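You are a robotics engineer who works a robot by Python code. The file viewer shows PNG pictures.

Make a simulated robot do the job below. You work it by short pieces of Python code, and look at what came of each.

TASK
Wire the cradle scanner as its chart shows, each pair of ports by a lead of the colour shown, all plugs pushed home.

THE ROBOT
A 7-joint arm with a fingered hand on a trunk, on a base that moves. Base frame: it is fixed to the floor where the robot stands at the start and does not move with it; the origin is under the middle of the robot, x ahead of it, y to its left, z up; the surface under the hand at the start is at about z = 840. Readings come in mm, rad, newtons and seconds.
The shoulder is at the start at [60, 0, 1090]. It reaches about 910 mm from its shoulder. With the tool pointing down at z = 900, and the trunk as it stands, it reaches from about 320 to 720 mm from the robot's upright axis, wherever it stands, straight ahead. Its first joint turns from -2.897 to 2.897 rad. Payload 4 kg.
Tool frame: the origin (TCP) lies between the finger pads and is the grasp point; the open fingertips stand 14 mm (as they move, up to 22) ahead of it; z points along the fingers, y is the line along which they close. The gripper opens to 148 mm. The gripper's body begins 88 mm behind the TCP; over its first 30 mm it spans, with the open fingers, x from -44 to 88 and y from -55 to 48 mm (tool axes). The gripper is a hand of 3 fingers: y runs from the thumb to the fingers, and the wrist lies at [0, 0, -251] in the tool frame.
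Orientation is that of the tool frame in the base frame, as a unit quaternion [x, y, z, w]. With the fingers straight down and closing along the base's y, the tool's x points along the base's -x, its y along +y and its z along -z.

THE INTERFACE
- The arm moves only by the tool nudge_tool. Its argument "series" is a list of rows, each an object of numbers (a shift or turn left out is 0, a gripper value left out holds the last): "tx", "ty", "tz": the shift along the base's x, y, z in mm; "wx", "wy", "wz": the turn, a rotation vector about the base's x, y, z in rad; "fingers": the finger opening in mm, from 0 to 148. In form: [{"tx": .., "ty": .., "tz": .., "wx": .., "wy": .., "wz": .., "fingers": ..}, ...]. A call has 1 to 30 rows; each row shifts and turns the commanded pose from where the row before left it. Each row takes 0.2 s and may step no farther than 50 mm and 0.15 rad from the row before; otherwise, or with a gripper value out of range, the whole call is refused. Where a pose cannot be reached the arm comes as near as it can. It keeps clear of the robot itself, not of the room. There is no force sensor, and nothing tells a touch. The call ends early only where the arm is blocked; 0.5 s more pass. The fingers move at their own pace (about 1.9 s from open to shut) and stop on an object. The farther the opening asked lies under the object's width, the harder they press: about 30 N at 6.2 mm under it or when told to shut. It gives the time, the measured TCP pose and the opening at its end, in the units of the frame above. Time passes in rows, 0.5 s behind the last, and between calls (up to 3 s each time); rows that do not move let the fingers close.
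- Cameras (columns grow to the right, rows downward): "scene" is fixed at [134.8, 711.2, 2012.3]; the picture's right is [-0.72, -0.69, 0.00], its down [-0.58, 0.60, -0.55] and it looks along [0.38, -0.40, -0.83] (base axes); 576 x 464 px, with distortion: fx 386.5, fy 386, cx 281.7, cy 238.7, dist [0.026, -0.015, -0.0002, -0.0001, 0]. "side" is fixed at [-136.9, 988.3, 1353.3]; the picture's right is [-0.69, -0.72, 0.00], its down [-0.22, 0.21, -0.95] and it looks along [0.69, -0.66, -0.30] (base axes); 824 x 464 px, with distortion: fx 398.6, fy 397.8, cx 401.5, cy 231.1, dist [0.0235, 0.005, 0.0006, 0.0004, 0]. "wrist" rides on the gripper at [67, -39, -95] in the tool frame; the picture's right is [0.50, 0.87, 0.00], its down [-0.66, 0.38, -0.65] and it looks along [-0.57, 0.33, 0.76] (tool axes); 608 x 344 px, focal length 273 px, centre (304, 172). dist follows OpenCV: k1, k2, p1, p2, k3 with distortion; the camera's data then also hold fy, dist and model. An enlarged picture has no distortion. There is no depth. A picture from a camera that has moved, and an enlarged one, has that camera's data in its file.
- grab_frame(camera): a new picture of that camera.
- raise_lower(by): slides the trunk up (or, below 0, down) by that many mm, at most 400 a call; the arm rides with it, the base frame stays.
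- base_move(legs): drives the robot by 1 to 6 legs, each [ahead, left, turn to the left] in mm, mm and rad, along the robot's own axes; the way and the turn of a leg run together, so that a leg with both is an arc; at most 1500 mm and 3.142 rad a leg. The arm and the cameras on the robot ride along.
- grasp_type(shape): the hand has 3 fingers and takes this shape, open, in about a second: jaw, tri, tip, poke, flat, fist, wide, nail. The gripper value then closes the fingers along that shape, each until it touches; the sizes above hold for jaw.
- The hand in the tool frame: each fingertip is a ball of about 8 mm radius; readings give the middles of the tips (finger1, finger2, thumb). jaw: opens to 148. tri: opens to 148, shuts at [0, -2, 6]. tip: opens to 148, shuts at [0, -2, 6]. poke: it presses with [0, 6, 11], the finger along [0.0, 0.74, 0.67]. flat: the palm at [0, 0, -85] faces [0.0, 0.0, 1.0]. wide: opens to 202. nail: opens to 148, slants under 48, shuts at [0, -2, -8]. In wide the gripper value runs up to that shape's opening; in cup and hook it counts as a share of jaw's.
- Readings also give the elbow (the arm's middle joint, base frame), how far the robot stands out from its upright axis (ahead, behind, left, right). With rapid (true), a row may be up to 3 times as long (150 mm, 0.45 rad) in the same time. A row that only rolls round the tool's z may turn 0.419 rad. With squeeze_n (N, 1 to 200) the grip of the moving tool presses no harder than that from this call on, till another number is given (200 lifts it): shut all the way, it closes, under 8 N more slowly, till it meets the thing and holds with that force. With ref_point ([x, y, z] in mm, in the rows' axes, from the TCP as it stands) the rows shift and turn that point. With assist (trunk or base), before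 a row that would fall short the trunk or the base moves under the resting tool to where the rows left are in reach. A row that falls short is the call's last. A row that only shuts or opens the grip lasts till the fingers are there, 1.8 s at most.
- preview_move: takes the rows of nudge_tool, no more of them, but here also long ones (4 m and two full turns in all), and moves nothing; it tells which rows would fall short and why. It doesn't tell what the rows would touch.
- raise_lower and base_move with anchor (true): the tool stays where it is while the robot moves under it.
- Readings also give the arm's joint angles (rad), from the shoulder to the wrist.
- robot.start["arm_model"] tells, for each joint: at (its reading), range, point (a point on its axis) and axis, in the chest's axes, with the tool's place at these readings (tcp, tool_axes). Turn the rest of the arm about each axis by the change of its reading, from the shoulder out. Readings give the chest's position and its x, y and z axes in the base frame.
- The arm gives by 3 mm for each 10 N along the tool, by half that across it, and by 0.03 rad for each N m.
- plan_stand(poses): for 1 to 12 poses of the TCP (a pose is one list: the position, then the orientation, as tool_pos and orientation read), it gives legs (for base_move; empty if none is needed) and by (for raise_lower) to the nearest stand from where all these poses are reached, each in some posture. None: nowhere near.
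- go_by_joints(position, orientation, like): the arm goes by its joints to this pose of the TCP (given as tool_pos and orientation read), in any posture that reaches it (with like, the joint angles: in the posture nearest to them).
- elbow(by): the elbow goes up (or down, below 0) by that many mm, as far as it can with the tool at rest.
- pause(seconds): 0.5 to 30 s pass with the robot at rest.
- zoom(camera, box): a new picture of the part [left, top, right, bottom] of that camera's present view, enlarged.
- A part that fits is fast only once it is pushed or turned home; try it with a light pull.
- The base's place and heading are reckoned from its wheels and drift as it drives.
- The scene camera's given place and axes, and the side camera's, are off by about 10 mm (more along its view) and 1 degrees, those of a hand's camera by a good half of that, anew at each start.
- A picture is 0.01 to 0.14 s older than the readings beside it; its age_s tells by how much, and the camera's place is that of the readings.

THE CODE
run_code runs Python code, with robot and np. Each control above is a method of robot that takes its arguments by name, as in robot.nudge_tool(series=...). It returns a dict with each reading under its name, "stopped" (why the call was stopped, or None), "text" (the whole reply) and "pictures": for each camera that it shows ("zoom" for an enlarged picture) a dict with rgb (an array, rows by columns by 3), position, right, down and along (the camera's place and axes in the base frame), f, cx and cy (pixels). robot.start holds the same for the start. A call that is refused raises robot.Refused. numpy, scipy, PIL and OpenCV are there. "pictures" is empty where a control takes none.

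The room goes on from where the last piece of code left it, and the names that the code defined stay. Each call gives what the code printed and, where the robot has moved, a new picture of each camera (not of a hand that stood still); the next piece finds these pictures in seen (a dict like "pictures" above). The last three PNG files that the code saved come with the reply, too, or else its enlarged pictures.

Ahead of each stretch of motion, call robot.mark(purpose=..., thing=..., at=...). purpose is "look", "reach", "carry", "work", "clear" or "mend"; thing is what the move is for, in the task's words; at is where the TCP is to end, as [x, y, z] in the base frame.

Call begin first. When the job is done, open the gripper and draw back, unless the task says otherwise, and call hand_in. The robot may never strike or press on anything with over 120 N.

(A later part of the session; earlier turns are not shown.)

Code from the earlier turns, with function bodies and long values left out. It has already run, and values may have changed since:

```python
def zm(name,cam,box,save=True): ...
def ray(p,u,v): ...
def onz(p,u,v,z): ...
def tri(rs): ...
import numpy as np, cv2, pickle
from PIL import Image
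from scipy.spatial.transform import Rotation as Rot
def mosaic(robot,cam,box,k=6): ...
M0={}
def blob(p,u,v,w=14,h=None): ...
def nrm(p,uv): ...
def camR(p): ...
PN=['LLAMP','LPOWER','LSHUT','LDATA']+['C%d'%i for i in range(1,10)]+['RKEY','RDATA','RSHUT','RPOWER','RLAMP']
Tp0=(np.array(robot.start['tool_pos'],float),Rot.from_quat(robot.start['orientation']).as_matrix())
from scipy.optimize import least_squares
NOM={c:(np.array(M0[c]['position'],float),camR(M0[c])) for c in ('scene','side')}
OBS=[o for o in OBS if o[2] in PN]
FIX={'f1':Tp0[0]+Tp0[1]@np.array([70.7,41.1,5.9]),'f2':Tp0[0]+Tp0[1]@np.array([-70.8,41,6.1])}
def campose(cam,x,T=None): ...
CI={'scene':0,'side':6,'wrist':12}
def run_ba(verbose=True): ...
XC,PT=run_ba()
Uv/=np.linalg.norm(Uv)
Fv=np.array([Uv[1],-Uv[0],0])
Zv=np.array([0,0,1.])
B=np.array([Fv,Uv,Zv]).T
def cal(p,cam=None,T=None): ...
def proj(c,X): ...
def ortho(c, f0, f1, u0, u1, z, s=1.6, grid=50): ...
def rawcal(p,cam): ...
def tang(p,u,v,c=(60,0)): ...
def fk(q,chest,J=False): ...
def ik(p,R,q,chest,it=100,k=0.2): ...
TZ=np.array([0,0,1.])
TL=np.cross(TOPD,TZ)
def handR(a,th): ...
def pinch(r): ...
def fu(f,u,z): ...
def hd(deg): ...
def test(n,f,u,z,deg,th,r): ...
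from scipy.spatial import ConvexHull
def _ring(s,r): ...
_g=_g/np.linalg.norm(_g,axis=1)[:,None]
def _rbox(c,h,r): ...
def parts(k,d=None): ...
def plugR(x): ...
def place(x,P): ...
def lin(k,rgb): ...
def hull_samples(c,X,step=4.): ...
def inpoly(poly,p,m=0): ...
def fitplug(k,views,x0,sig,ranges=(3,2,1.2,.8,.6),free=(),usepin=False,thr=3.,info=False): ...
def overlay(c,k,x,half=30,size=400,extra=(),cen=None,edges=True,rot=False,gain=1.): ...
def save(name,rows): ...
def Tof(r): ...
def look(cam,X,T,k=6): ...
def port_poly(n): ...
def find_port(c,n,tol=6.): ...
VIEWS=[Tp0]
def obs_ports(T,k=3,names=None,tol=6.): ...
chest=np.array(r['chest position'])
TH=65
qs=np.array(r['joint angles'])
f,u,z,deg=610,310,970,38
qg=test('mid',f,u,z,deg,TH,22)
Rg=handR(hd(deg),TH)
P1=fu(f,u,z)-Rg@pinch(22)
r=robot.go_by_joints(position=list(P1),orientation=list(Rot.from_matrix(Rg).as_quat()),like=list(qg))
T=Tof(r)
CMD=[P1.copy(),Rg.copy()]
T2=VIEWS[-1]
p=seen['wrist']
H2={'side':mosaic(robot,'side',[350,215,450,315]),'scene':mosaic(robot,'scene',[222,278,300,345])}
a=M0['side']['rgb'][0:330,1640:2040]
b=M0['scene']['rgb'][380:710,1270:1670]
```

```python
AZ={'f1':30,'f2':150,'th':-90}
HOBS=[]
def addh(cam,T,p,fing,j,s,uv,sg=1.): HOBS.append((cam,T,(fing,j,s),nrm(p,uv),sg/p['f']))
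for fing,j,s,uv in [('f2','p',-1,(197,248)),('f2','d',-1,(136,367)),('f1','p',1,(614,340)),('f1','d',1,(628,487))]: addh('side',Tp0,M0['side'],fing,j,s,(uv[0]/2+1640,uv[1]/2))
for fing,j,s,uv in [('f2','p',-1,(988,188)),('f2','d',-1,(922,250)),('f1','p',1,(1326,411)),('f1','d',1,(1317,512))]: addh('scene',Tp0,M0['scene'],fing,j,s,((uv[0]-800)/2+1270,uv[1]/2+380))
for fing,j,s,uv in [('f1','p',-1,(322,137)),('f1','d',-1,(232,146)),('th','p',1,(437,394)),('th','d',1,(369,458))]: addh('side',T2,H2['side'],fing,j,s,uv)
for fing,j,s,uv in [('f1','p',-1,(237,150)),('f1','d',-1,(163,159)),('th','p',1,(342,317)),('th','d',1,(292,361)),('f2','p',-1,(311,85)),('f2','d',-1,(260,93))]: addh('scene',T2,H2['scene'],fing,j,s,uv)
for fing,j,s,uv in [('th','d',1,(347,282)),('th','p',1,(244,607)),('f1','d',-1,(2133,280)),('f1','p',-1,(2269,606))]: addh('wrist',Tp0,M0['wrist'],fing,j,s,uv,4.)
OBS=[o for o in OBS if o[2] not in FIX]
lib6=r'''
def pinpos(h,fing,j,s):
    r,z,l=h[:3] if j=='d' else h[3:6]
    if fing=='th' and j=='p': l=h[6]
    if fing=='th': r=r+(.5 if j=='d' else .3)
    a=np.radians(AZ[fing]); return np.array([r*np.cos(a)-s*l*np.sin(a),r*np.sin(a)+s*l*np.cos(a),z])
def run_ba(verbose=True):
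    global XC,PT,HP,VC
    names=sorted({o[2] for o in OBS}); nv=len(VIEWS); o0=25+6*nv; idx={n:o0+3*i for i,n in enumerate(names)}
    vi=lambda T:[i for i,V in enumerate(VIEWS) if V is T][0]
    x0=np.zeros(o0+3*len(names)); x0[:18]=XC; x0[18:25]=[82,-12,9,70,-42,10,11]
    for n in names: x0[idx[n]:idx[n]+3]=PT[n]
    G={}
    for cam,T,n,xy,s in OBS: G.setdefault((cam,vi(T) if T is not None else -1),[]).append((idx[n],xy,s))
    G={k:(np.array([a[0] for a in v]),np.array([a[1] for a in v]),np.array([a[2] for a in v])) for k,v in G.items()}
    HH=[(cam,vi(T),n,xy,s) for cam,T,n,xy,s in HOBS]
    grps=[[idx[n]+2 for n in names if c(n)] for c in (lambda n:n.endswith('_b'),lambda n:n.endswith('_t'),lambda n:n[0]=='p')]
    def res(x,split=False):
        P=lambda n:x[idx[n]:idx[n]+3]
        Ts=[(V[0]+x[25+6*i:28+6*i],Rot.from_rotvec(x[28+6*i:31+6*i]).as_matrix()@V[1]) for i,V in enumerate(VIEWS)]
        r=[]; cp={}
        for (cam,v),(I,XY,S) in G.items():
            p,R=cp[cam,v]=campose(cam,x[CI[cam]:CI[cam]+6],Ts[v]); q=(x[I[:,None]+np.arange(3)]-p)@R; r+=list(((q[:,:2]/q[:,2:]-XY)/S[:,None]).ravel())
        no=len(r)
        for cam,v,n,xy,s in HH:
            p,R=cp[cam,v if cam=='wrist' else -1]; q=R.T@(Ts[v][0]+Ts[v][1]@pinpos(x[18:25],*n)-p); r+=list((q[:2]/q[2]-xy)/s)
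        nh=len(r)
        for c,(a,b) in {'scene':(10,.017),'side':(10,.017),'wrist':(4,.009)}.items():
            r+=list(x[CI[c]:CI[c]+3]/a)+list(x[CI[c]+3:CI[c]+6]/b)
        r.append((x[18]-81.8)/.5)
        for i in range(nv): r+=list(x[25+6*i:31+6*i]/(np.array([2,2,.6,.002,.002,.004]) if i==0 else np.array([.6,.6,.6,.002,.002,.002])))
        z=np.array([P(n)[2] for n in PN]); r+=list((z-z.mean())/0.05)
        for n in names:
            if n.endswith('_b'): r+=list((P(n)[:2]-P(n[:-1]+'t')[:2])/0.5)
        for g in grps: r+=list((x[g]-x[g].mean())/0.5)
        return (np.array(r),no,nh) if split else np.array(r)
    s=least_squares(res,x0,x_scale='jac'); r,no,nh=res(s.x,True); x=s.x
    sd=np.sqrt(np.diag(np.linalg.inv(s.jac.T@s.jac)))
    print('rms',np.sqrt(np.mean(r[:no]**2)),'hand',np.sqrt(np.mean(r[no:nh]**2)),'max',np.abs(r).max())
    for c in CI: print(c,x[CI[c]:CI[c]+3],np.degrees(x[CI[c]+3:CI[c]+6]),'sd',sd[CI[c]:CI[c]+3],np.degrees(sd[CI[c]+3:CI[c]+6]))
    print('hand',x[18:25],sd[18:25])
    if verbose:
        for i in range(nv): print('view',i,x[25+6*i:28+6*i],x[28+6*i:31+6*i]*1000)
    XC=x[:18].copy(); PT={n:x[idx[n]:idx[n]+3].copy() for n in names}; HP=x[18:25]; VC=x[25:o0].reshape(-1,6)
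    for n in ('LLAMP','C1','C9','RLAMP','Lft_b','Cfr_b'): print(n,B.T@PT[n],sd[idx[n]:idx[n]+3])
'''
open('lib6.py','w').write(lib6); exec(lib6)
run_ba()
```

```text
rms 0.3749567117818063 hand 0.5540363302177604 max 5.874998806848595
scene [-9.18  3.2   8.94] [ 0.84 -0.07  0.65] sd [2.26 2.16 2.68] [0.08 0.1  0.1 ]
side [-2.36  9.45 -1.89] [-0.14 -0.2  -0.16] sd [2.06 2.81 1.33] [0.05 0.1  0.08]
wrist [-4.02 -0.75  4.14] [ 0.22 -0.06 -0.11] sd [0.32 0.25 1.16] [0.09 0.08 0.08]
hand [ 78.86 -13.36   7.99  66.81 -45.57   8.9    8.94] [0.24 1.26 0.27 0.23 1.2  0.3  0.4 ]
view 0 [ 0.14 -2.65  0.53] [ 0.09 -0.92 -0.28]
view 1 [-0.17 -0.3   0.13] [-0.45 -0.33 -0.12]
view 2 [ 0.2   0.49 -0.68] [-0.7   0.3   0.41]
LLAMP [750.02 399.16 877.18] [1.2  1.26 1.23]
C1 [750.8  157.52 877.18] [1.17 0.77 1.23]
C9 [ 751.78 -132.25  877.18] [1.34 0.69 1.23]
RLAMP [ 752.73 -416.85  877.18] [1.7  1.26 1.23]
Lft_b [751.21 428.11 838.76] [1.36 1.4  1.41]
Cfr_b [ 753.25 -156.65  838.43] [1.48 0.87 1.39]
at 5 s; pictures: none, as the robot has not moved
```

```python
lib6=lib6.replace("(x[18]-81.8)/.5","(x[18]-80)/5"); open('lib6.py','w').write(lib6); exec(lib6)
run_ba()
print(np.array([np.linalg.norm(PT[a]-PT[b]) for a,b in zip(PN,PN[1:])]))
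def tips_extra(T,tips,rad=8):
    ex=[]
    for t in tips: ex.append((T[0]+T[1]@np.array(t),(255,0,0)))
    return ex
ims=[]
tips=robot.start['fingertips']
for p,T,cam in [(M0['side'],Tp0,'side'),(M0['scene'],Tp0,'scene'),(H2['side'],T2,'side'),(H2['scene'],T2,'scene')]:
    c=cal(p,cam); i=0 if T is Tp0 else 2; Tc=(T[0]+VC[i,:3],Rot.from_rotvec(VC[i,3:]).as_matrix()@T[1]); row=[]
    for t in (tips[0],tips[1] if T is Tp0 else tips[2]):
        X=Tc[0]+Tc[1]@np.array(t); d=X-c['position']; d/=np.linalg.norm(d); a=np.cross(d,Zv); a/=np.linalg.norm(a); b=np.cross(d,a); tt=np.linspace(0,2*np.pi,40)
        row.append(overlay(c,'b',None,half=22,size=240,cen=X,extra=[(X+8*(np.outer(np.cos(tt),a)+np.outer(np.sin(tt),b)),(255,0,0))],gain=1.4))
    ims+=row
save('o',[ims])
```

```text
rms 0.37320608466871935 hand 0.4728232540797186 max 2.1497263253212853
scene [-6.68 -0.98  3.52] [ 0.81 -0.05  0.63] sd [2.28 2.25 2.79] [0.08 0.1  0.1 ]
side [ 1.45  3.41 -2.69] [-0.16 -0.19 -0.18] sd [2.13 2.95 1.33] [0.05 0.1  0.08]
wrist [-4.75 -0.4   2.8 ] [ 0.24 -0.03 -0.11] sd [0.34 0.25 1.17] [0.09 0.08 0.08]
hand [ 78.02 -15.37   7.83  66.21 -47.29   8.72   8.72] [0.27 1.29 0.27 0.24 1.23 0.3  0.4 ]
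view 0 [ 0.06 -0.91  0.1 ] [-0.11 -1.04 -0.47]
view 1 [-0.22  0.17 -0.1 ] [-0.36  0.51  0.8 ]
view 2 [ 0.24 -0.1  -0.  ] [-0.84  1.07  0.49]
LLAMP [747.38 396.69 879.46] [1.23 1.34 1.28]
C1 [748.12 156.81 879.46] [1.22 0.8  1.28]
C9 [ 749.04 -130.79  879.46] [1.41 0.69 1.28]
RLAMP [ 749.95 -413.29  879.45] [1.77 1.33 1.28]
Lft_b [748.56 425.46 841.31] [1.38 1.47 1.46]
Cfr_b [ 750.5  -155.    840.99] [1.55 0.88 1.44]
[ 45.99  45.94  45.97 101.97  35.97  35.92  35.98  35.95  36.01  35.91  35.93  35.93  98.86  45.93  45.9   45.95  45.85]
at 5 s; pictures: o.png
```

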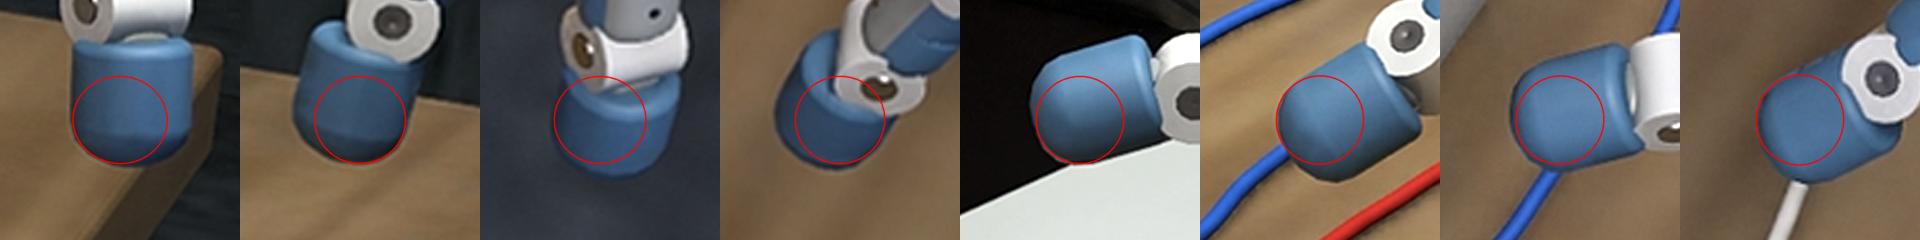

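```python
lib6=lib6.replace("        for n in names:\n            if n.endswith('_b'): r+=","        r+=[(np.linalg.norm(P('C1')-P('C9'))-288)/.15,(np.linalg.norm(P('LLAMP')-P('LDATA'))-138)/.15,(np.linalg.norm(P('RKEY')-P('RLAMP'))-184)/.15]\n        for n in names:\n            if n.endswith('_b'): r+=")
lib6+=r'''
def reframe():
    global Uv,Fv,B,PF
    Uv=PT['LLAMP']-PT['RLAMP']; Uv[2]=0; Uv/=np.linalg.norm(Uv); Fv=np.array([Uv[1],-Uv[0],0]); B=np.array([Fv,Uv,Zv]).T
    PF={n:B.T@PT[n] for n in PN}
'''
open('lib6.py','w').write(lib6); exec(lib6); run_ba(); reframe()
print({n:np.round(PF[n],1).tolist() for n in PN}); print(np.degrees(np.arctan2(Fv[1],Fv[0])))
lib7=r'''
from scipy.interpolate import PchipInterpolator
def oriR(deg,th,roll=0):
    a=hd(deg); return Rot.from_rotvec(a*np.radians(roll)).as_matrix()@handR(a,th)
def state(P,R,ref):
    """(f,u,z of the reference point, heading, lean, roll) of a tool pose"""
    l=B.T@R@TL; z=B.T@R@TZ; roll=np.degrees(np.arcsin(l[2])); deg=np.degrees(np.arctan2(-l[0],l[1]))
    a=np.array([np.cos(np.radians(deg)),np.sin(np.radians(deg)),0]); w=np.cross(a,l)
    return np.r_[B.T@(P+R@ref),deg,np.degrees(np.arctan2(z@a,-z@w)),roll]
def pose(s,ref):
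    R=oriR(*s[3:6]); return B@np.array(s[:3],float)-R@ref,R
def plan(wps,ref,vmax=42.,wmax=.13,nmin=1,ease=True):
    s0=state(CMD[0],CMD[1],ref); W=[s0]+[np.r_[w,[0]*(6-len(w))].astype(float) for w in wps]; W=np.array(W)
    W[:,3]=np.degrees(np.unwrap(np.radians(W[:,3]))) if False else W[:,3]
    d=np.array([max(np.linalg.norm(b[:3]-a[:3])/vmax,np.radians(np.linalg.norm(b[3:]-a[3:]))/wmax,1e-3) for a,b in zip(W,W[1:])])
    t=np.r_[0,np.cumsum(d**.75)]; S=PchipInterpolator(t,W)(np.linspace(0,t[-1],400)); PS=[pose(s,ref) for s in S]
    c=np.r_[0,np.cumsum([max(np.linalg.norm(b[0]-a[0])/vmax,np.linalg.norm(Rot.from_matrix(b[1]@a[1].T).as_rotvec())/wmax,1e-9) for a,b in zip(PS,PS[1:])])]
    L=c[-1]; n=max(nmin,1)
    while True:
        v=np.ones(n)
        if ease: v=np.minimum(1,np.minimum((np.arange(n)+.7)/2.5,(n-np.arange(n)-.5)/3.))
        if v.sum()>=L or (n>=nmin and L*v.max()/v.sum()<=1 and L<1): break
        n+=1
    cs=np.cumsum(v)/v.sum()*L
    return [np.array([np.interp(x,c,S[:,j]) for j in range(6)]) for x in cs]
def rows_for(states,ref,grip=None):
    P,R=CMD[0].copy(),CMD[1].copy(); rows=[]; poses=[]
    for i,s in enumerate(states):
        p,Rn=pose(s,ref); d=p-P; w=Rot.from_matrix(Rn@R.T).as_rotvec()
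        row=dict(tx=float(d[0]),ty=float(d[1]),tz=float(d[2]),wx=float(w[0]),wy=float(w[1]),wz=float(w[2]))
        g=grip(i,len(states)) if callable(grip) else grip
        if g is not None: row['fingers']=float(g)
        rows.append(row); P,R=p,Rn; poses.append((p,Rn))
    return rows,poses
LOG=[]
def run(states,ref,grip=None,quiet=False,**kw):
    global r,T
    rows,poses=rows_for(states,ref,grip)
    assert len(rows)<=30,len(rows)
    r=robot.nudge_tool(series=rows,**kw); T=Tof(r); CMD[:]=[poses[-1][0].copy(),poses[-1][1].copy()]
    LOG.append((CMD[0].copy(),CMD[1].copy(),{k:v for k,v in r.items() if k not in('pictures','text')},{k:v for k,v in r['pictures'].get('wrist',{}).items() if k!='rgb'}))
    if not quiet: report(ref)
    if r['stopped']: print('STOPPED',r['stopped'],r['text'])
    return r
def report(ref):
    print('t %.1f cmd'%r['clock'],state(*CMD,ref),'meas-cmd',state(*T,ref)-state(*CMD,ref),'w',r['width'],'tips',r['fingertips'],'q',np.round(r['joint angles'],2),'trunk',r['trunk travel left (down, up)'][1])
def preview(states,ref):
    p=robot.preview_move(series=rows_for(states,ref)[0]); print(len(states),'rows;',p['text'][:400])
def fitted(cs,k,x0,sig=(4,4,3,6,1,1),**kw):
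    for c in cs: c['table']=True
    return fitplug(k,cs,x0,sig,**kw)
'''
open('lib7.py','w').write(lib7); exec(lib7)
C0={k:cal(v,k) for k,v in M0.items()}
xb=fitted([C0['scene'],C0['side']],'b',[712,599,846,90,0,0],ranges=(5,3,2,1,.6)); print(xb)
print(state(*CMD,pinch(22)))
x=xb[0]; g=np.array([x[0],x[1]-24,x[2]+5])
st=plan([[650,450,965,75,TH],[g[0],g[1]-12,g[2]+45,90,TH]],pinch(22)); print(np.array(st)); preview(st,pinch(22))
```

```text
rms 0.3743102821049623 hand 0.4731643208436288 max 2.1580636799889157
scene [-6.91 -0.01  4.24] [ 0.82 -0.04  0.63] sd [2.1  1.54 1.67] [0.08 0.1  0.1 ]
side [ 1.    4.45 -2.73] [-0.15 -0.19 -0.18] sd [1.56 1.73 1.22] [0.05 0.1  0.08]
wrist [-4.64 -0.47  3.1 ] [ 0.23 -0.03 -0.11] sd [0.26 0.23 0.99] [0.08 0.08 0.08]
hand [ 78.12 -14.98   7.86  66.3  -46.94   8.76   8.77] [0.16 0.98 0.26 0.15 0.97 0.29 0.39]
view 0 [ 0.12 -1.2   0.17] [-0.1  -1.04 -0.36]
view 1 [-0.23  0.08 -0.04] [-0.4   0.31  0.67]
view 2 [ 0.24  0.01 -0.13] [-0.78  0.97  0.47]
LLAMP [747.83 397.09 879.08] [0.88 0.65 0.83]
C1 [748.57 156.97 879.08] [0.67 0.6  0.83]
C9 [ 749.49 -131.01  879.08] [0.76 0.62 0.83]
RLAMP [ 750.43 -413.95  879.08] [1.13 0.72 0.83]
Lft_b [749.   425.91 840.9 ] [1.08 0.79 0.99]
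Cfr_b [ 750.95 -155.23  840.58] [0.97 0.8  0.95]
{'LLAMP': [749.1, 394.7, 879.1], 'LPOWER': [749.1, 348.7, 879.1], 'LSHUT': [749.1, 302.7, 879.1], 'LDATA': [749.1, 256.7, 879.1], 'C1': [749.1, 154.6, 879.1], 'C2': [749.2, 118.5, 879.1], 'C3': [749.1, 82.6, 879.1], 'C4': [749.1, 46.6, 879.1], 'C5': [749.1, 10.6, 879.1], 'C6': [749.1, -25.5, 879.1], 'C7': [749.1, -61.4, 879.1], 'C8': [749.1, -97.4, 879.1], 'C9': [749.1, -133.4, 879.1], 'RKEY': [749.1, -232.4, 879.1], 'RDATA': [749.0, -278.4, 879.1], 'RSHUT': [749.1, -324.4, 879.1], 'RPOWER': [749.1, -370.4, 879.1], 'RLAMP': [749.1, -416.4, 879.1]}
13.713154779000922
(array([713.13, 597.29, 845.51,  90.44,   0.31,   1.26]), array([0.22, 0.13, 0.21, 0.61, 0.56, 0.68]), [85, 108], 0.26595861876977706)
[610.99 308.04 970.    37.82  65.     0.  ]
[[611.61 313.65 969.99  39.69  65.     0.  ]
 [613.62 327.64 969.9   44.25  65.     0.  ]
 [617.92 349.41 969.56  50.96  65.     0.  ]
 [623.95 373.01 968.92  57.66  65.     0.  ]
 [631.95 399.18 967.9   64.37  65.     0.  ]
 [642.38 429.33 966.32  71.07  65.     0.  ]
 [655.68 463.96 962.57  77.41  65.     0.  ]
 [671.24 495.15 948.24  82.32  65.     0.  ]
 [687.62 522.77 928.35  86.04  65.     0.  ]
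 [701.65 544.37 910.23  88.45  65.     0.  ]
 [710.24 557.07 899.18  89.64  65.     0.  ]
 [713.13 561.29 895.51  90.    65.     0.  ]]
12 rows; every row is in reach
fingertips at the last pose, as now bent (base frame): [[551.0, 753.0, 980.0], [632.0, 719.0, 869.0], [494.0, 685.0, 869.0]]
at 5 s; pictures: scene, wrist, side
```

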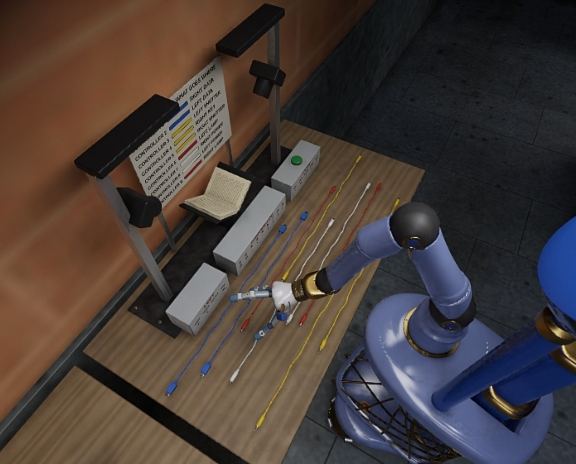

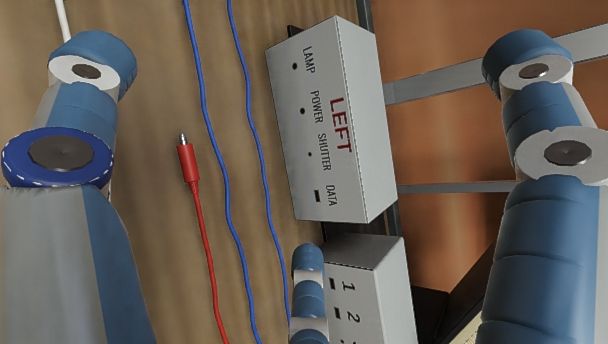

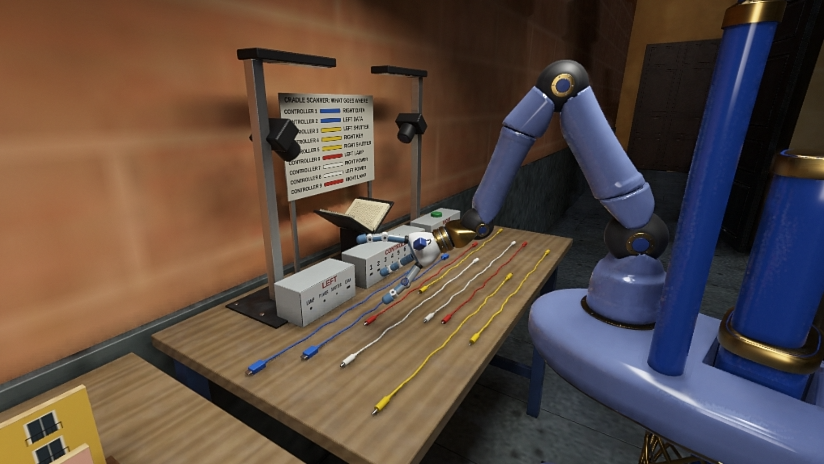

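```python
st=plan([[650,450,965,73,TH],[g[0]-1,g[1]-12,g[2]+40,86,TH]],pinch(22))
run(st,pinch(22),grip=34)
Xp=fu(*x[:3])-Uv*15
cs={k:look(k,Xp+Zv*30-Uv*25,T,k=(4 if k!='wrist' else 3)) for k in ('side','scene')}
cs['wrist']=look('wrist',Xp,T,k=3)
for k in cs: Image.fromarray(cs[k]['rgb']).save('l_'+k+'.png')
```

```text
t 7.5 cmd [712.13 561.29 890.51  86.    65.     0.  ] meas-cmd [-0.58 -0.41 -1.72  0.08 -0.05 -0.18] w 32.8 tips [[20.9, 12.2, 6.4], [-21.1, 11.8, 6.3], [-0.5, -25.3, 6.2]] q [-0.62  1.27  0.08  0.88 -1.8  -0.92  2.21] trunk 65.0
at 8 s; pictures: scene, wrist, side, l_side.png, l_scene.png, l_wrist.png
```

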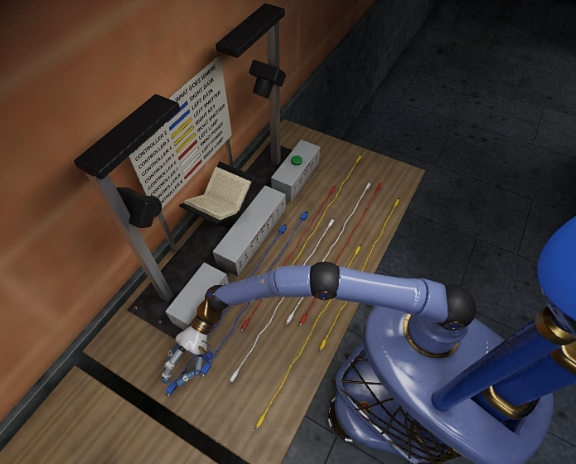

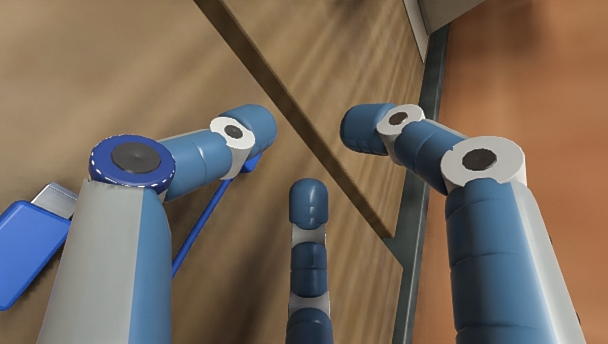

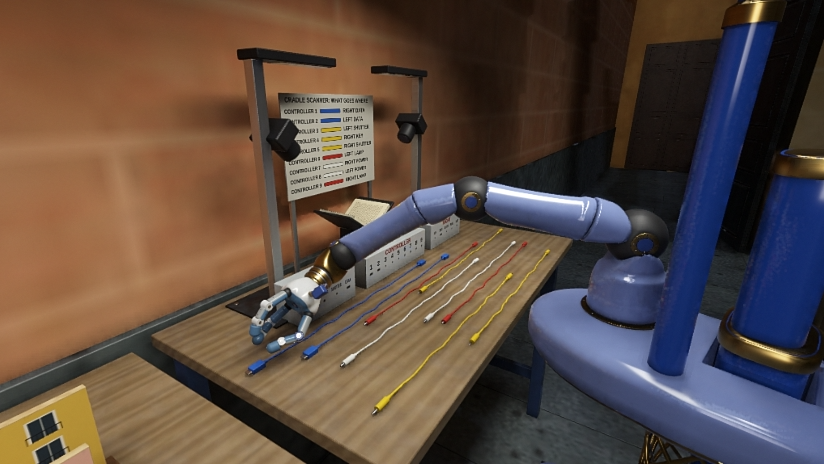

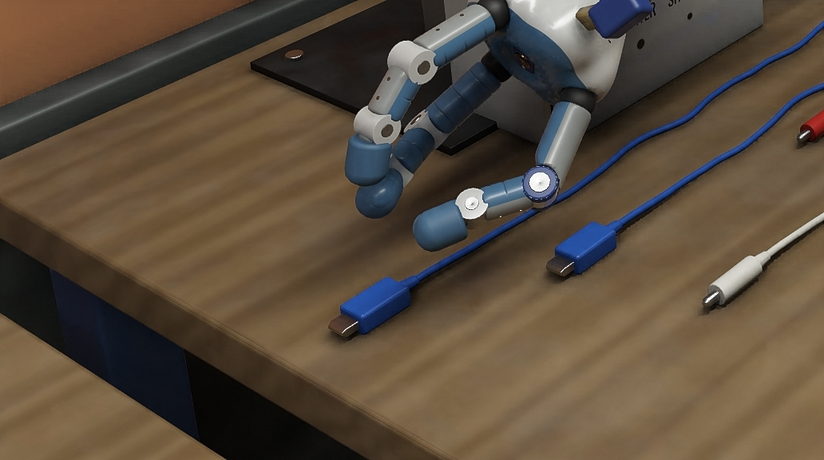

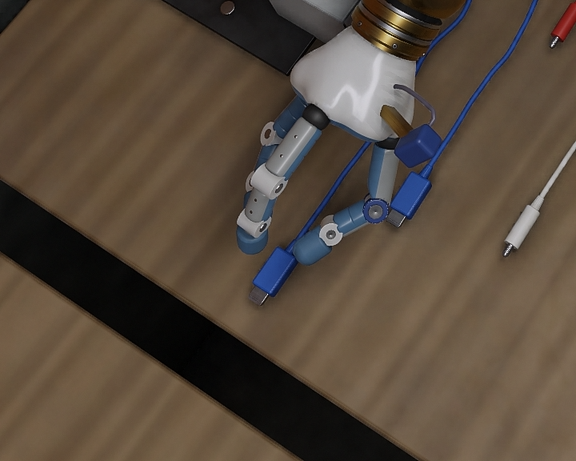

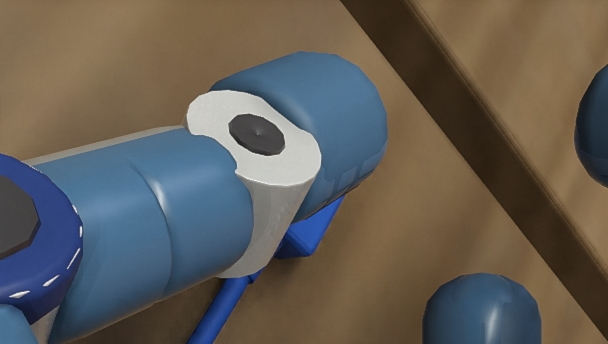

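```python
def wcal(p): 
    q=dict(p); q['cam']='wrist'; return cal(q,'wrist',(np.zeros(3),np.eye(3)))
def pin_rz(c,fing,s,l,uv):
    a=np.radians(AZ[fing]); er=np.array([np.cos(a),np.sin(a),0]); et=np.array([-np.sin(a),np.cos(a),0])
    o,d=ray(c,*uv); t=(s*l-o@et)/(d@et); X=o+t*d; return X@er,X[2]
w=wcal(seen['wrist'])
for a in [('th',1,7.9,(233.5,131.5)),('f1',-1,7.9,(399,118.5)),('th',1,8.8,(135.5,158)),('f1',-1,8.8,(477.5,160))]: print(a,np.round(pin_rz(w,*a),1))
print(np.round(pin_rz(wcal(cs['wrist']['raw']),'th',1,7.9,(258,133)),1))
# thumb's cap seen from the side and scene: draw 8 mm ball, and a guess of the cap
def circ(c,X,rad):
    d=X-c['position']; d=d/np.linalg.norm(d); a=np.cross(d,Zv); a/=np.linalg.norm(a); b=np.cross(d,a); tt=np.linspace(0,2*np.pi,40)
    return X+rad*(np.outer(np.cos(tt),a)+np.outer(np.sin(tt),b))
TIPS=np.array(r['fingertips'])@T[1].T+T[0]
c6={k:look(k,TIPS.mean(0),T,k=6) for k in ('side','scene')}; c6['wrist']=look('wrist',TIPS.mean(0),T,k=2.2)
save('o',[[overlay(c,'b',None,half=42,size=600,cen=TIPS.mean(0),extra=[(circ(c,X,8),(255,0,0)) for X in TIPS],gain=1.3) for c in c6.values()]])
for X,uv in [('th DIP',((472,203),(331,235))),('th PIP',((539,183),(375,210))),('f1 DIP',((382,128),(262,227))),('f1 PIP',((425,68),(279,187)))]:
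    P,e=tri([ray(cs['side'],*uv[0]),ray(cs['scene'],*uv[1])]); print(X,T[1].T@(P-T[0]),np.round(e,2))
```

```text
('th', 1, 7.9, (233.5, 131.5)) [ 35. -13.]
('f1', -1, 7.9, (399, 118.5)) [40.3 -8.9]
('th', 1, 8.8, (135.5, 158)) [ 54.3 -41.3]
('f1', -1, 8.8, (477.5, 160)) [ 51.7 -40.5]
[ 34.9 -12.8]
th DIP [ 10.   -34.57 -13.27] [0.1 0.1]
th PIP [  8.2  -53.18 -41.37] [0.02 0.02]
f1 DIP [41.12 15.4  -8.69] [0.89 0.89]
f1 PIP [ 49.54  19.4  -41.08] [0.23 0.23]
at 8 s; pictures: o.png
```

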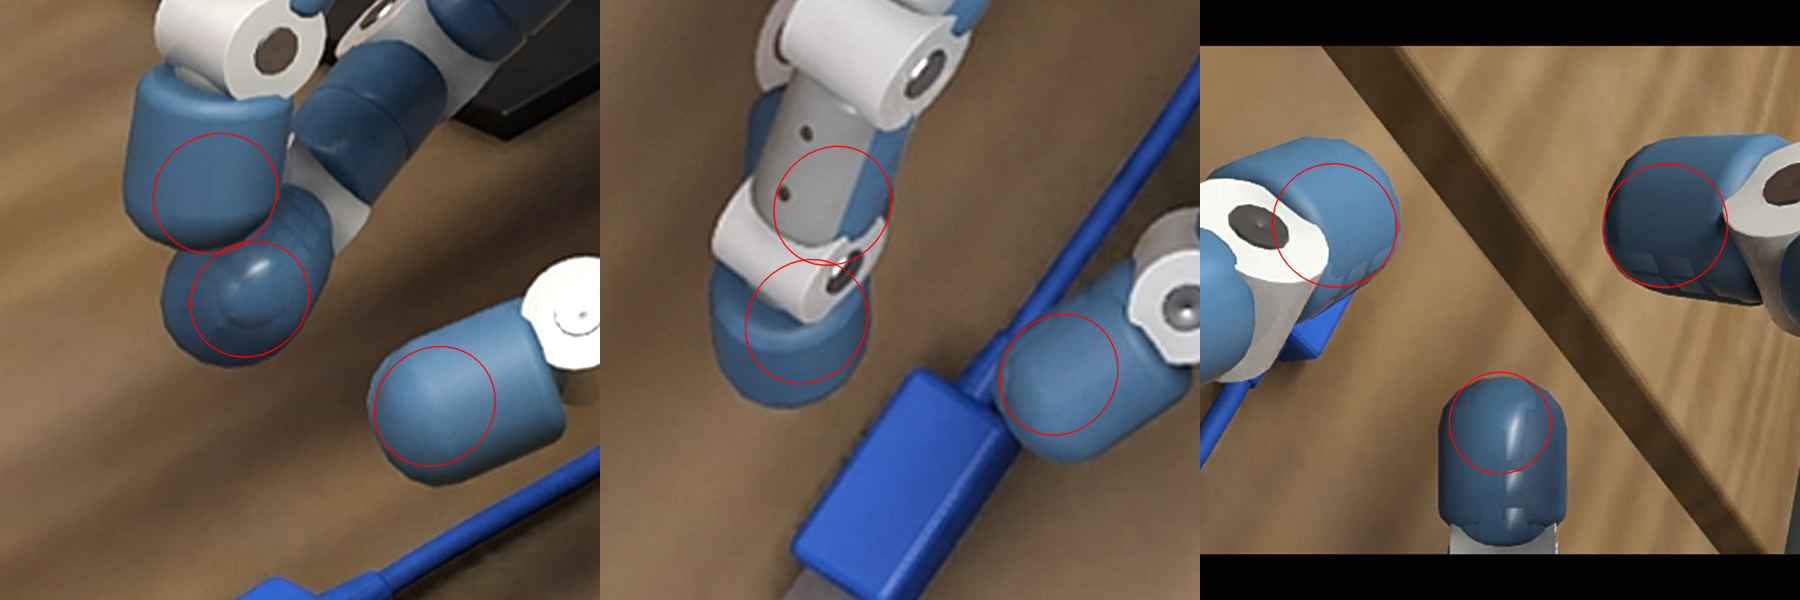

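```python
ref=pinch(23)
e=state(*T,ref)-state(*CMD,ref)
tgt=np.array([x[0]+.15,x[1]-24.5,853.0,87,TH,0]); tgt[:3]-=e[:3]
st=plan([tgt+[0,-2,14,0,0,0],tgt],ref,vmax=20,nmin=5)
run(st,ref,grip=30)
def tipz(): 
    P=(np.array(r['fingertips'])@T[1].T+T[0])@B; return P
print(tipz())
for i in range(3):
    e0=state(*T,ref)-state(*CMD,ref)
    s=state(*CMD,ref); s[2]-=1.5
    run([s],ref); print(tipz()[1:,2])
    if (state(*T,ref)-state(*CMD,ref))[2]>e[2]+1.2: break
Xp=fu(*x[:3])-Uv*15
cs={k:look(k,Xp,T,k=(6 if k!='wrist' else 2.5)) for k in ('side','scene','wrist')}
TIPS=tipz()@B.T
save('o',[[overlay(c,'b',x,half=45,size=600,cen=Xp,extra=[(circ(c,X,8),(255,0,0)) for X in TIPS],gain=1.3,edges=False) for c in cs.values()]])
```

```text
t 8.8 cmd [713.86 573.2  854.72  87.    65.     0.  ] meas-cmd [-1.5   1.17 -0.88 -0.21  0.01 -0.03] w 29.6 tips [[20.1, 11.9, 5.1], [-20.7, 11.9, 5.5], [0.1, -22.7, 6.2]] q [-0.64  1.4   0.06  0.71 -1.81 -0.93  2.24] trunk 65.0
[[713.39 588.24 885.82]
 [732.95 572.56 853.63]
 [692.71 575.76 853.96]]
t 9.3 cmd [713.86 573.2  853.22  87.    65.     0.  ] meas-cmd [ 0.23  1.06 -0.88 -0.21  0.01 -0.03] w 29.6 tips [[20.1, 11.9, 5.1], [-20.7, 11.9, 5.5], [0.1, -22.7, 6.2]] q [-0.64  1.41  0.06  0.71 -1.81 -0.93  2.24] trunk 65.0
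[852.13 852.46]
t 9.8 cmd [713.86 573.2  851.72  87.    65.     0.  ] meas-cmd [-0.52  0.52 -0.58 -0.21  0.01 -0.03] w 29.6 tips [[20.1, 11.9, 5.1], [-20.7, 11.9, 5.5], [0.1, -22.7, 6.2]] q [-0.64  1.41  0.06  0.7  -1.81 -0.93  2.24] trunk 65.0
[850.93 851.26]
t 10.4 cmd [713.86 573.2  850.22  87.    65.     0.  ] meas-cmd [-1.12 -0.26 -0.58 -0.21  0.01 -0.03] w 29.6 tips [[20.1, 11.9, 5.1], [-20.7, 11.9, 5.5], [0.1, -22.7, 6.2]] q [-0.64  1.41  0.06  0.71 -1.81 -0.93  2.24] trunk 65.0
[849.43 849.76]
at 10 s; pictures: scene, wrist, side, o.png
```

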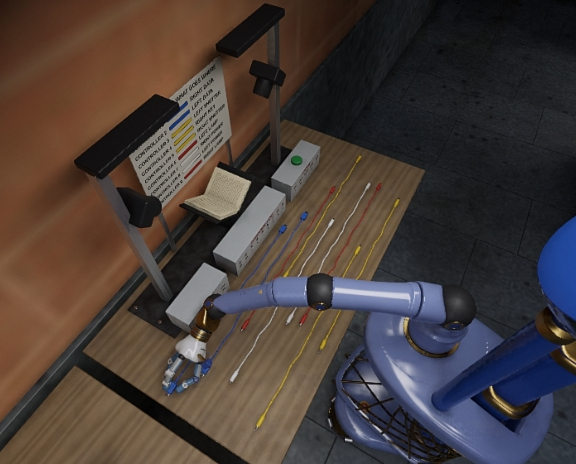

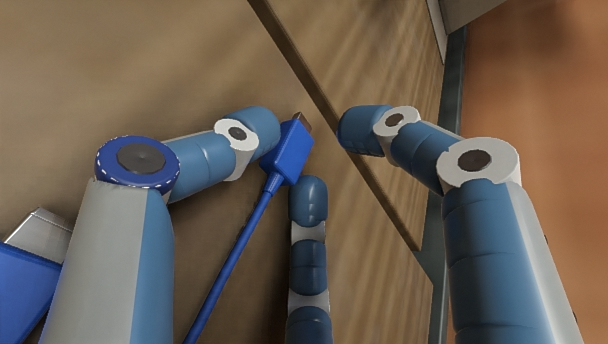

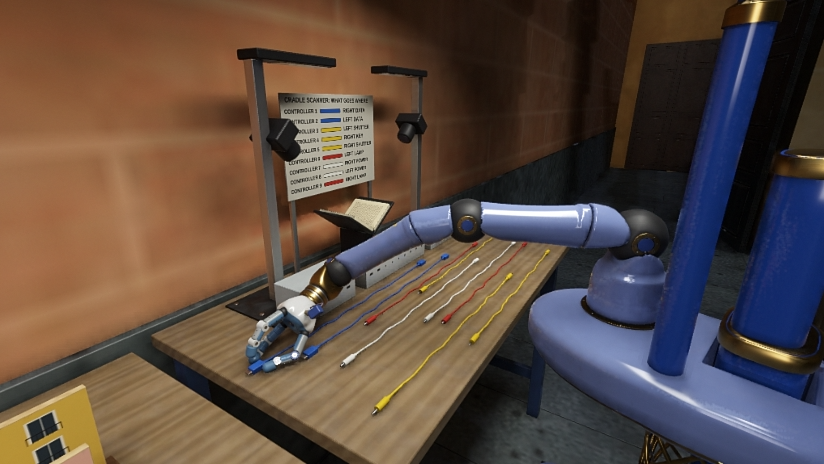

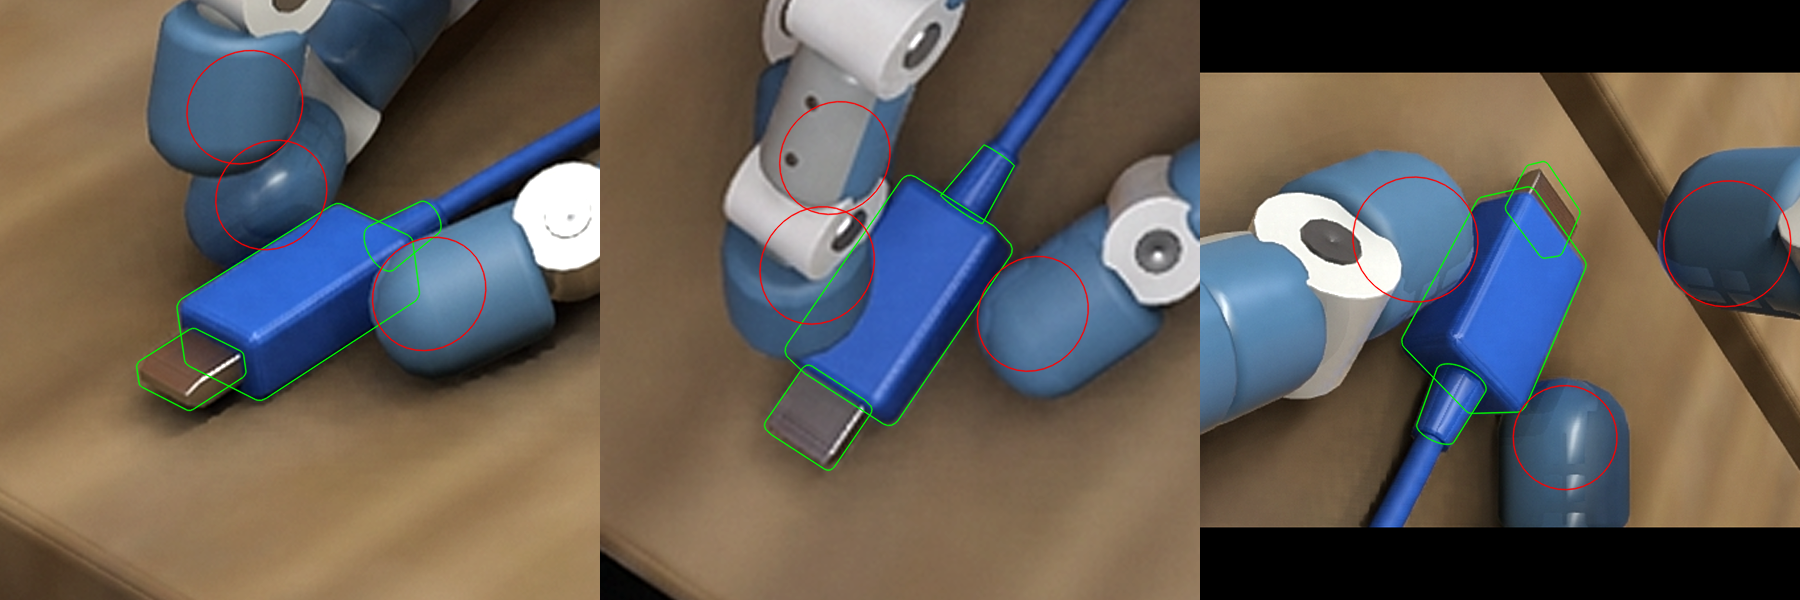

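```python
lib8=r'''
def finger_pts(tips):
    """per finger: cap, DIP, PIP, base (tool frame)"""
    out=[]
    for n,t in zip(('f1','f2','th'),tips):
        a=np.radians(AZ[n]); er=np.array([np.cos(a),np.sin(a),0]); t=np.array(t,float); rr=t@er; k=(25-rr)/57
        sl=np.radians(27+42*k if n=='th' else 47+42*k)
        d=er*np.sin(sl)-TZ*np.cos(sl); o=er*np.cos(sl)+TZ*np.sin(sl)
        out.append([t+2.2*o+2.3*d,t+21.5*d,er*((53.5 if n=='th' else 52)-14*k)-TZ*(41-k*3),er*36-TZ*86])
    return np.array(out)
def masks(c,T,tips,which=(0,1,2),rad=10.4):
    F=finger_pts(tips)@T[1].T+T[0]; ms=[]
    for i in which:
        for j in range(2 if c['cam']=='wrist' else 3):
            X=np.vstack([F[i,j]+rad*_g,F[i,j+1]+rad*_g]); uv=proj(c,X); ms.append(uv[ConvexHull(uv).vertices])
    return ms
def to_tool(x,T): return T[1].T@(B@x[:3]-T[0]),T[1].T@plugR(x)
def from_tool(G,T):
    e=Rot.from_matrix(B.T@T[1]@G[1]).as_euler('ZYX',degrees=True); return np.r_[B.T@(T[0]+T[1]@G[0]),e[0],-e[1],e[2]]
'''
open('lib8.py','w').write(lib8); exec(lib8)
def wfit(x0):
    Tc=(CMD[0].copy(),T[1]); c=look('wrist',fu(*x0[:3])-Uv*15,Tc,k=2.5); c['masks']=masks(c,Tc,r['fingertips'],(0,2))
    f_=fitplug('b',[c],x0,[2,2,2,1,.05,.05],ranges=(2,1.2,.8,.6),usepin=True); print(f_); return c,f_[0]
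ca,xa=wfit(x)
s=state(*CMD,ref); s[2]-=1.5
run([s],ref)
cb,xb_=wfit(x)
save('o',[[overlay(c,'b',xx,half=35,size=500,cen=Xp) for c,xx in ((ca,xa),(cb,xb_))]])
```

```text
(array([715.44, 597.98, 844.85,  89.62,   0.31,   1.26]), array([0.27, 0.3 , 0.34, 0.38, 0.05, 0.05]), [82], 0.3246957131203764)
t 10.9 cmd [713.86 573.2  848.72  87.    65.     0.  ] meas-cmd [-0.44 -0.52  0.22  0.    0.   -0.16] w 29.6 tips [[20.1, 11.9, 5.1], [-19.8, 11.5, 6.7], [0.1, -22.7, 6.2]] q [-0.64  1.42  0.06  0.7  -1.81 -0.93  2.24] trunk 65.0
(array([715.03, 597.9 , 844.03,  89.79,   0.31,   1.26]), array([0.27, 0.3 , 0.35, 0.39, 0.05, 0.05]), [82], 0.3227683630870936)
at 11 s; pictures: scene, wrist, side, o.png
```

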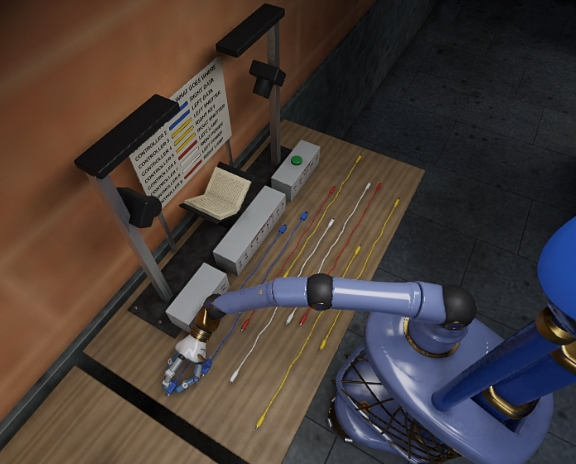

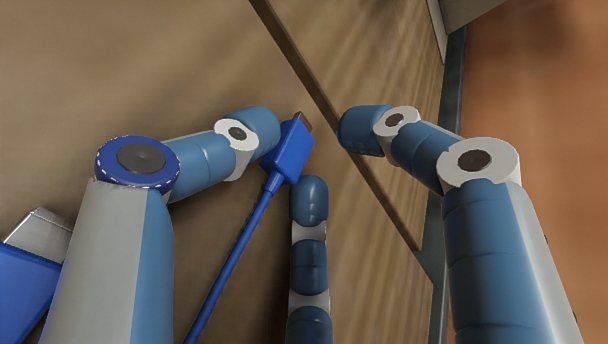

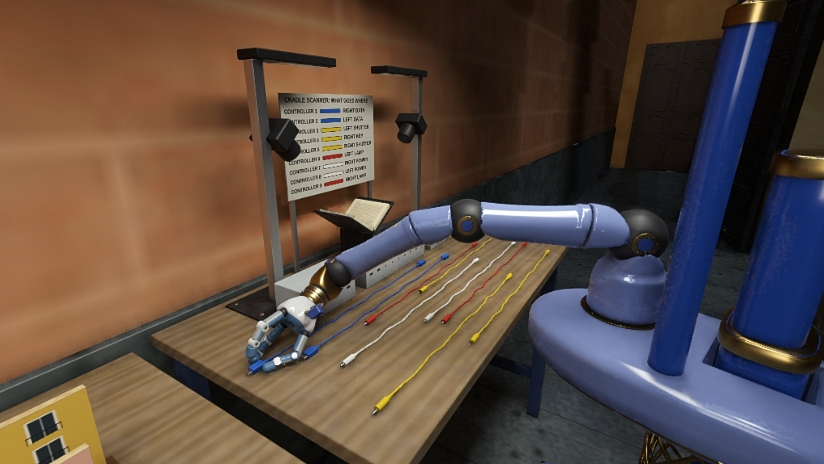

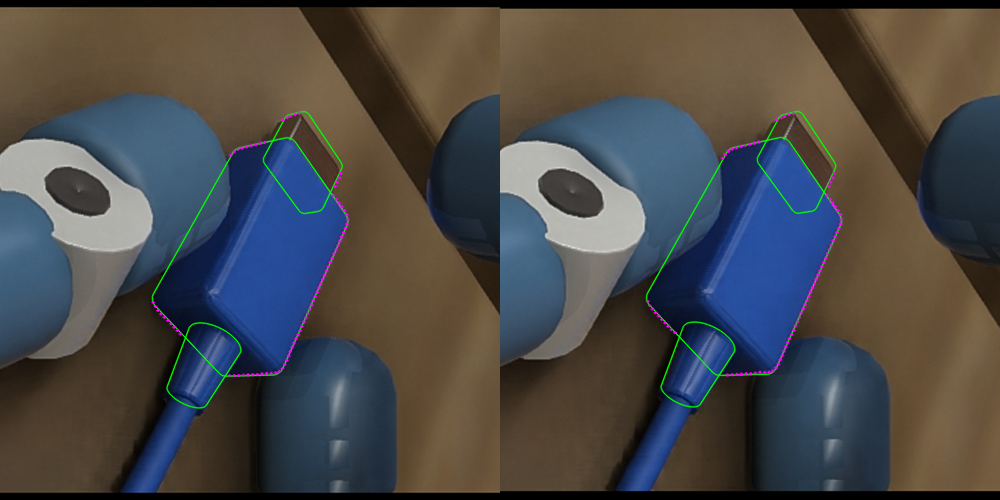

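```python
s=state(*CMD,ref)
r=robot.nudge_tool(series=[dict(fingers=0)],squeeze_n=15); T=Tof(r); report(ref); print(r['text'][:200])
cb,xb_=wfit(x)
cs={k:look(k,Xp,T,k=6) for k in ('side','scene')}; cs['wrist']=cb
TIPS=tipz()@B.T; print(tipz())
save('o',[[overlay(c,'b',xb_ if k=='wrist' else x,half=45,size=600,cen=Xp,extra=[(circ(c,X,8),(255,0,0)) for X in TIPS],gain=1.3,edges=False) for k,c in cs.items()]])
```

```text
t 12.0 cmd [713.86 573.2  848.72  87.    65.     0.  ] meas-cmd [-0.75  0.26 -0.08 -0.14 -0.08 -0.19] w 16.6 tips [[7.2, 4.6, 5.8], [-17.1, 9.9, 6.0], [0.8, -19.2, 6.2]] q [-0.64  1.42  0.06  0.7  -1.81 -0.93  2.24] trunk 65.0
clock: 12.0
tool_pos: [556.9, 725.6, 861.6]
orientation: [0.352, 0.767, 0.439, -0.309]
width: 16.6
shape: jaw
fingertips: [[7.2, 4.6, 5.8], [-17.1, 9.9, 6.0], [0.8, -19.2, 6.2]]
joint angles: [-0.644,
(array([715.18, 598.03, 844.91,  90.4 ,   0.31,   1.26]), array([0.31, 0.36, 0.43, 0.45, 0.05, 0.05]), [53], 0.2855560072019829)
[[713.89 581.73 866.87]
 [730.24 573.21 850.18]
 [696.17 575.66 850.85]]
at 12 s; pictures: scene, wrist, side, o.png
```

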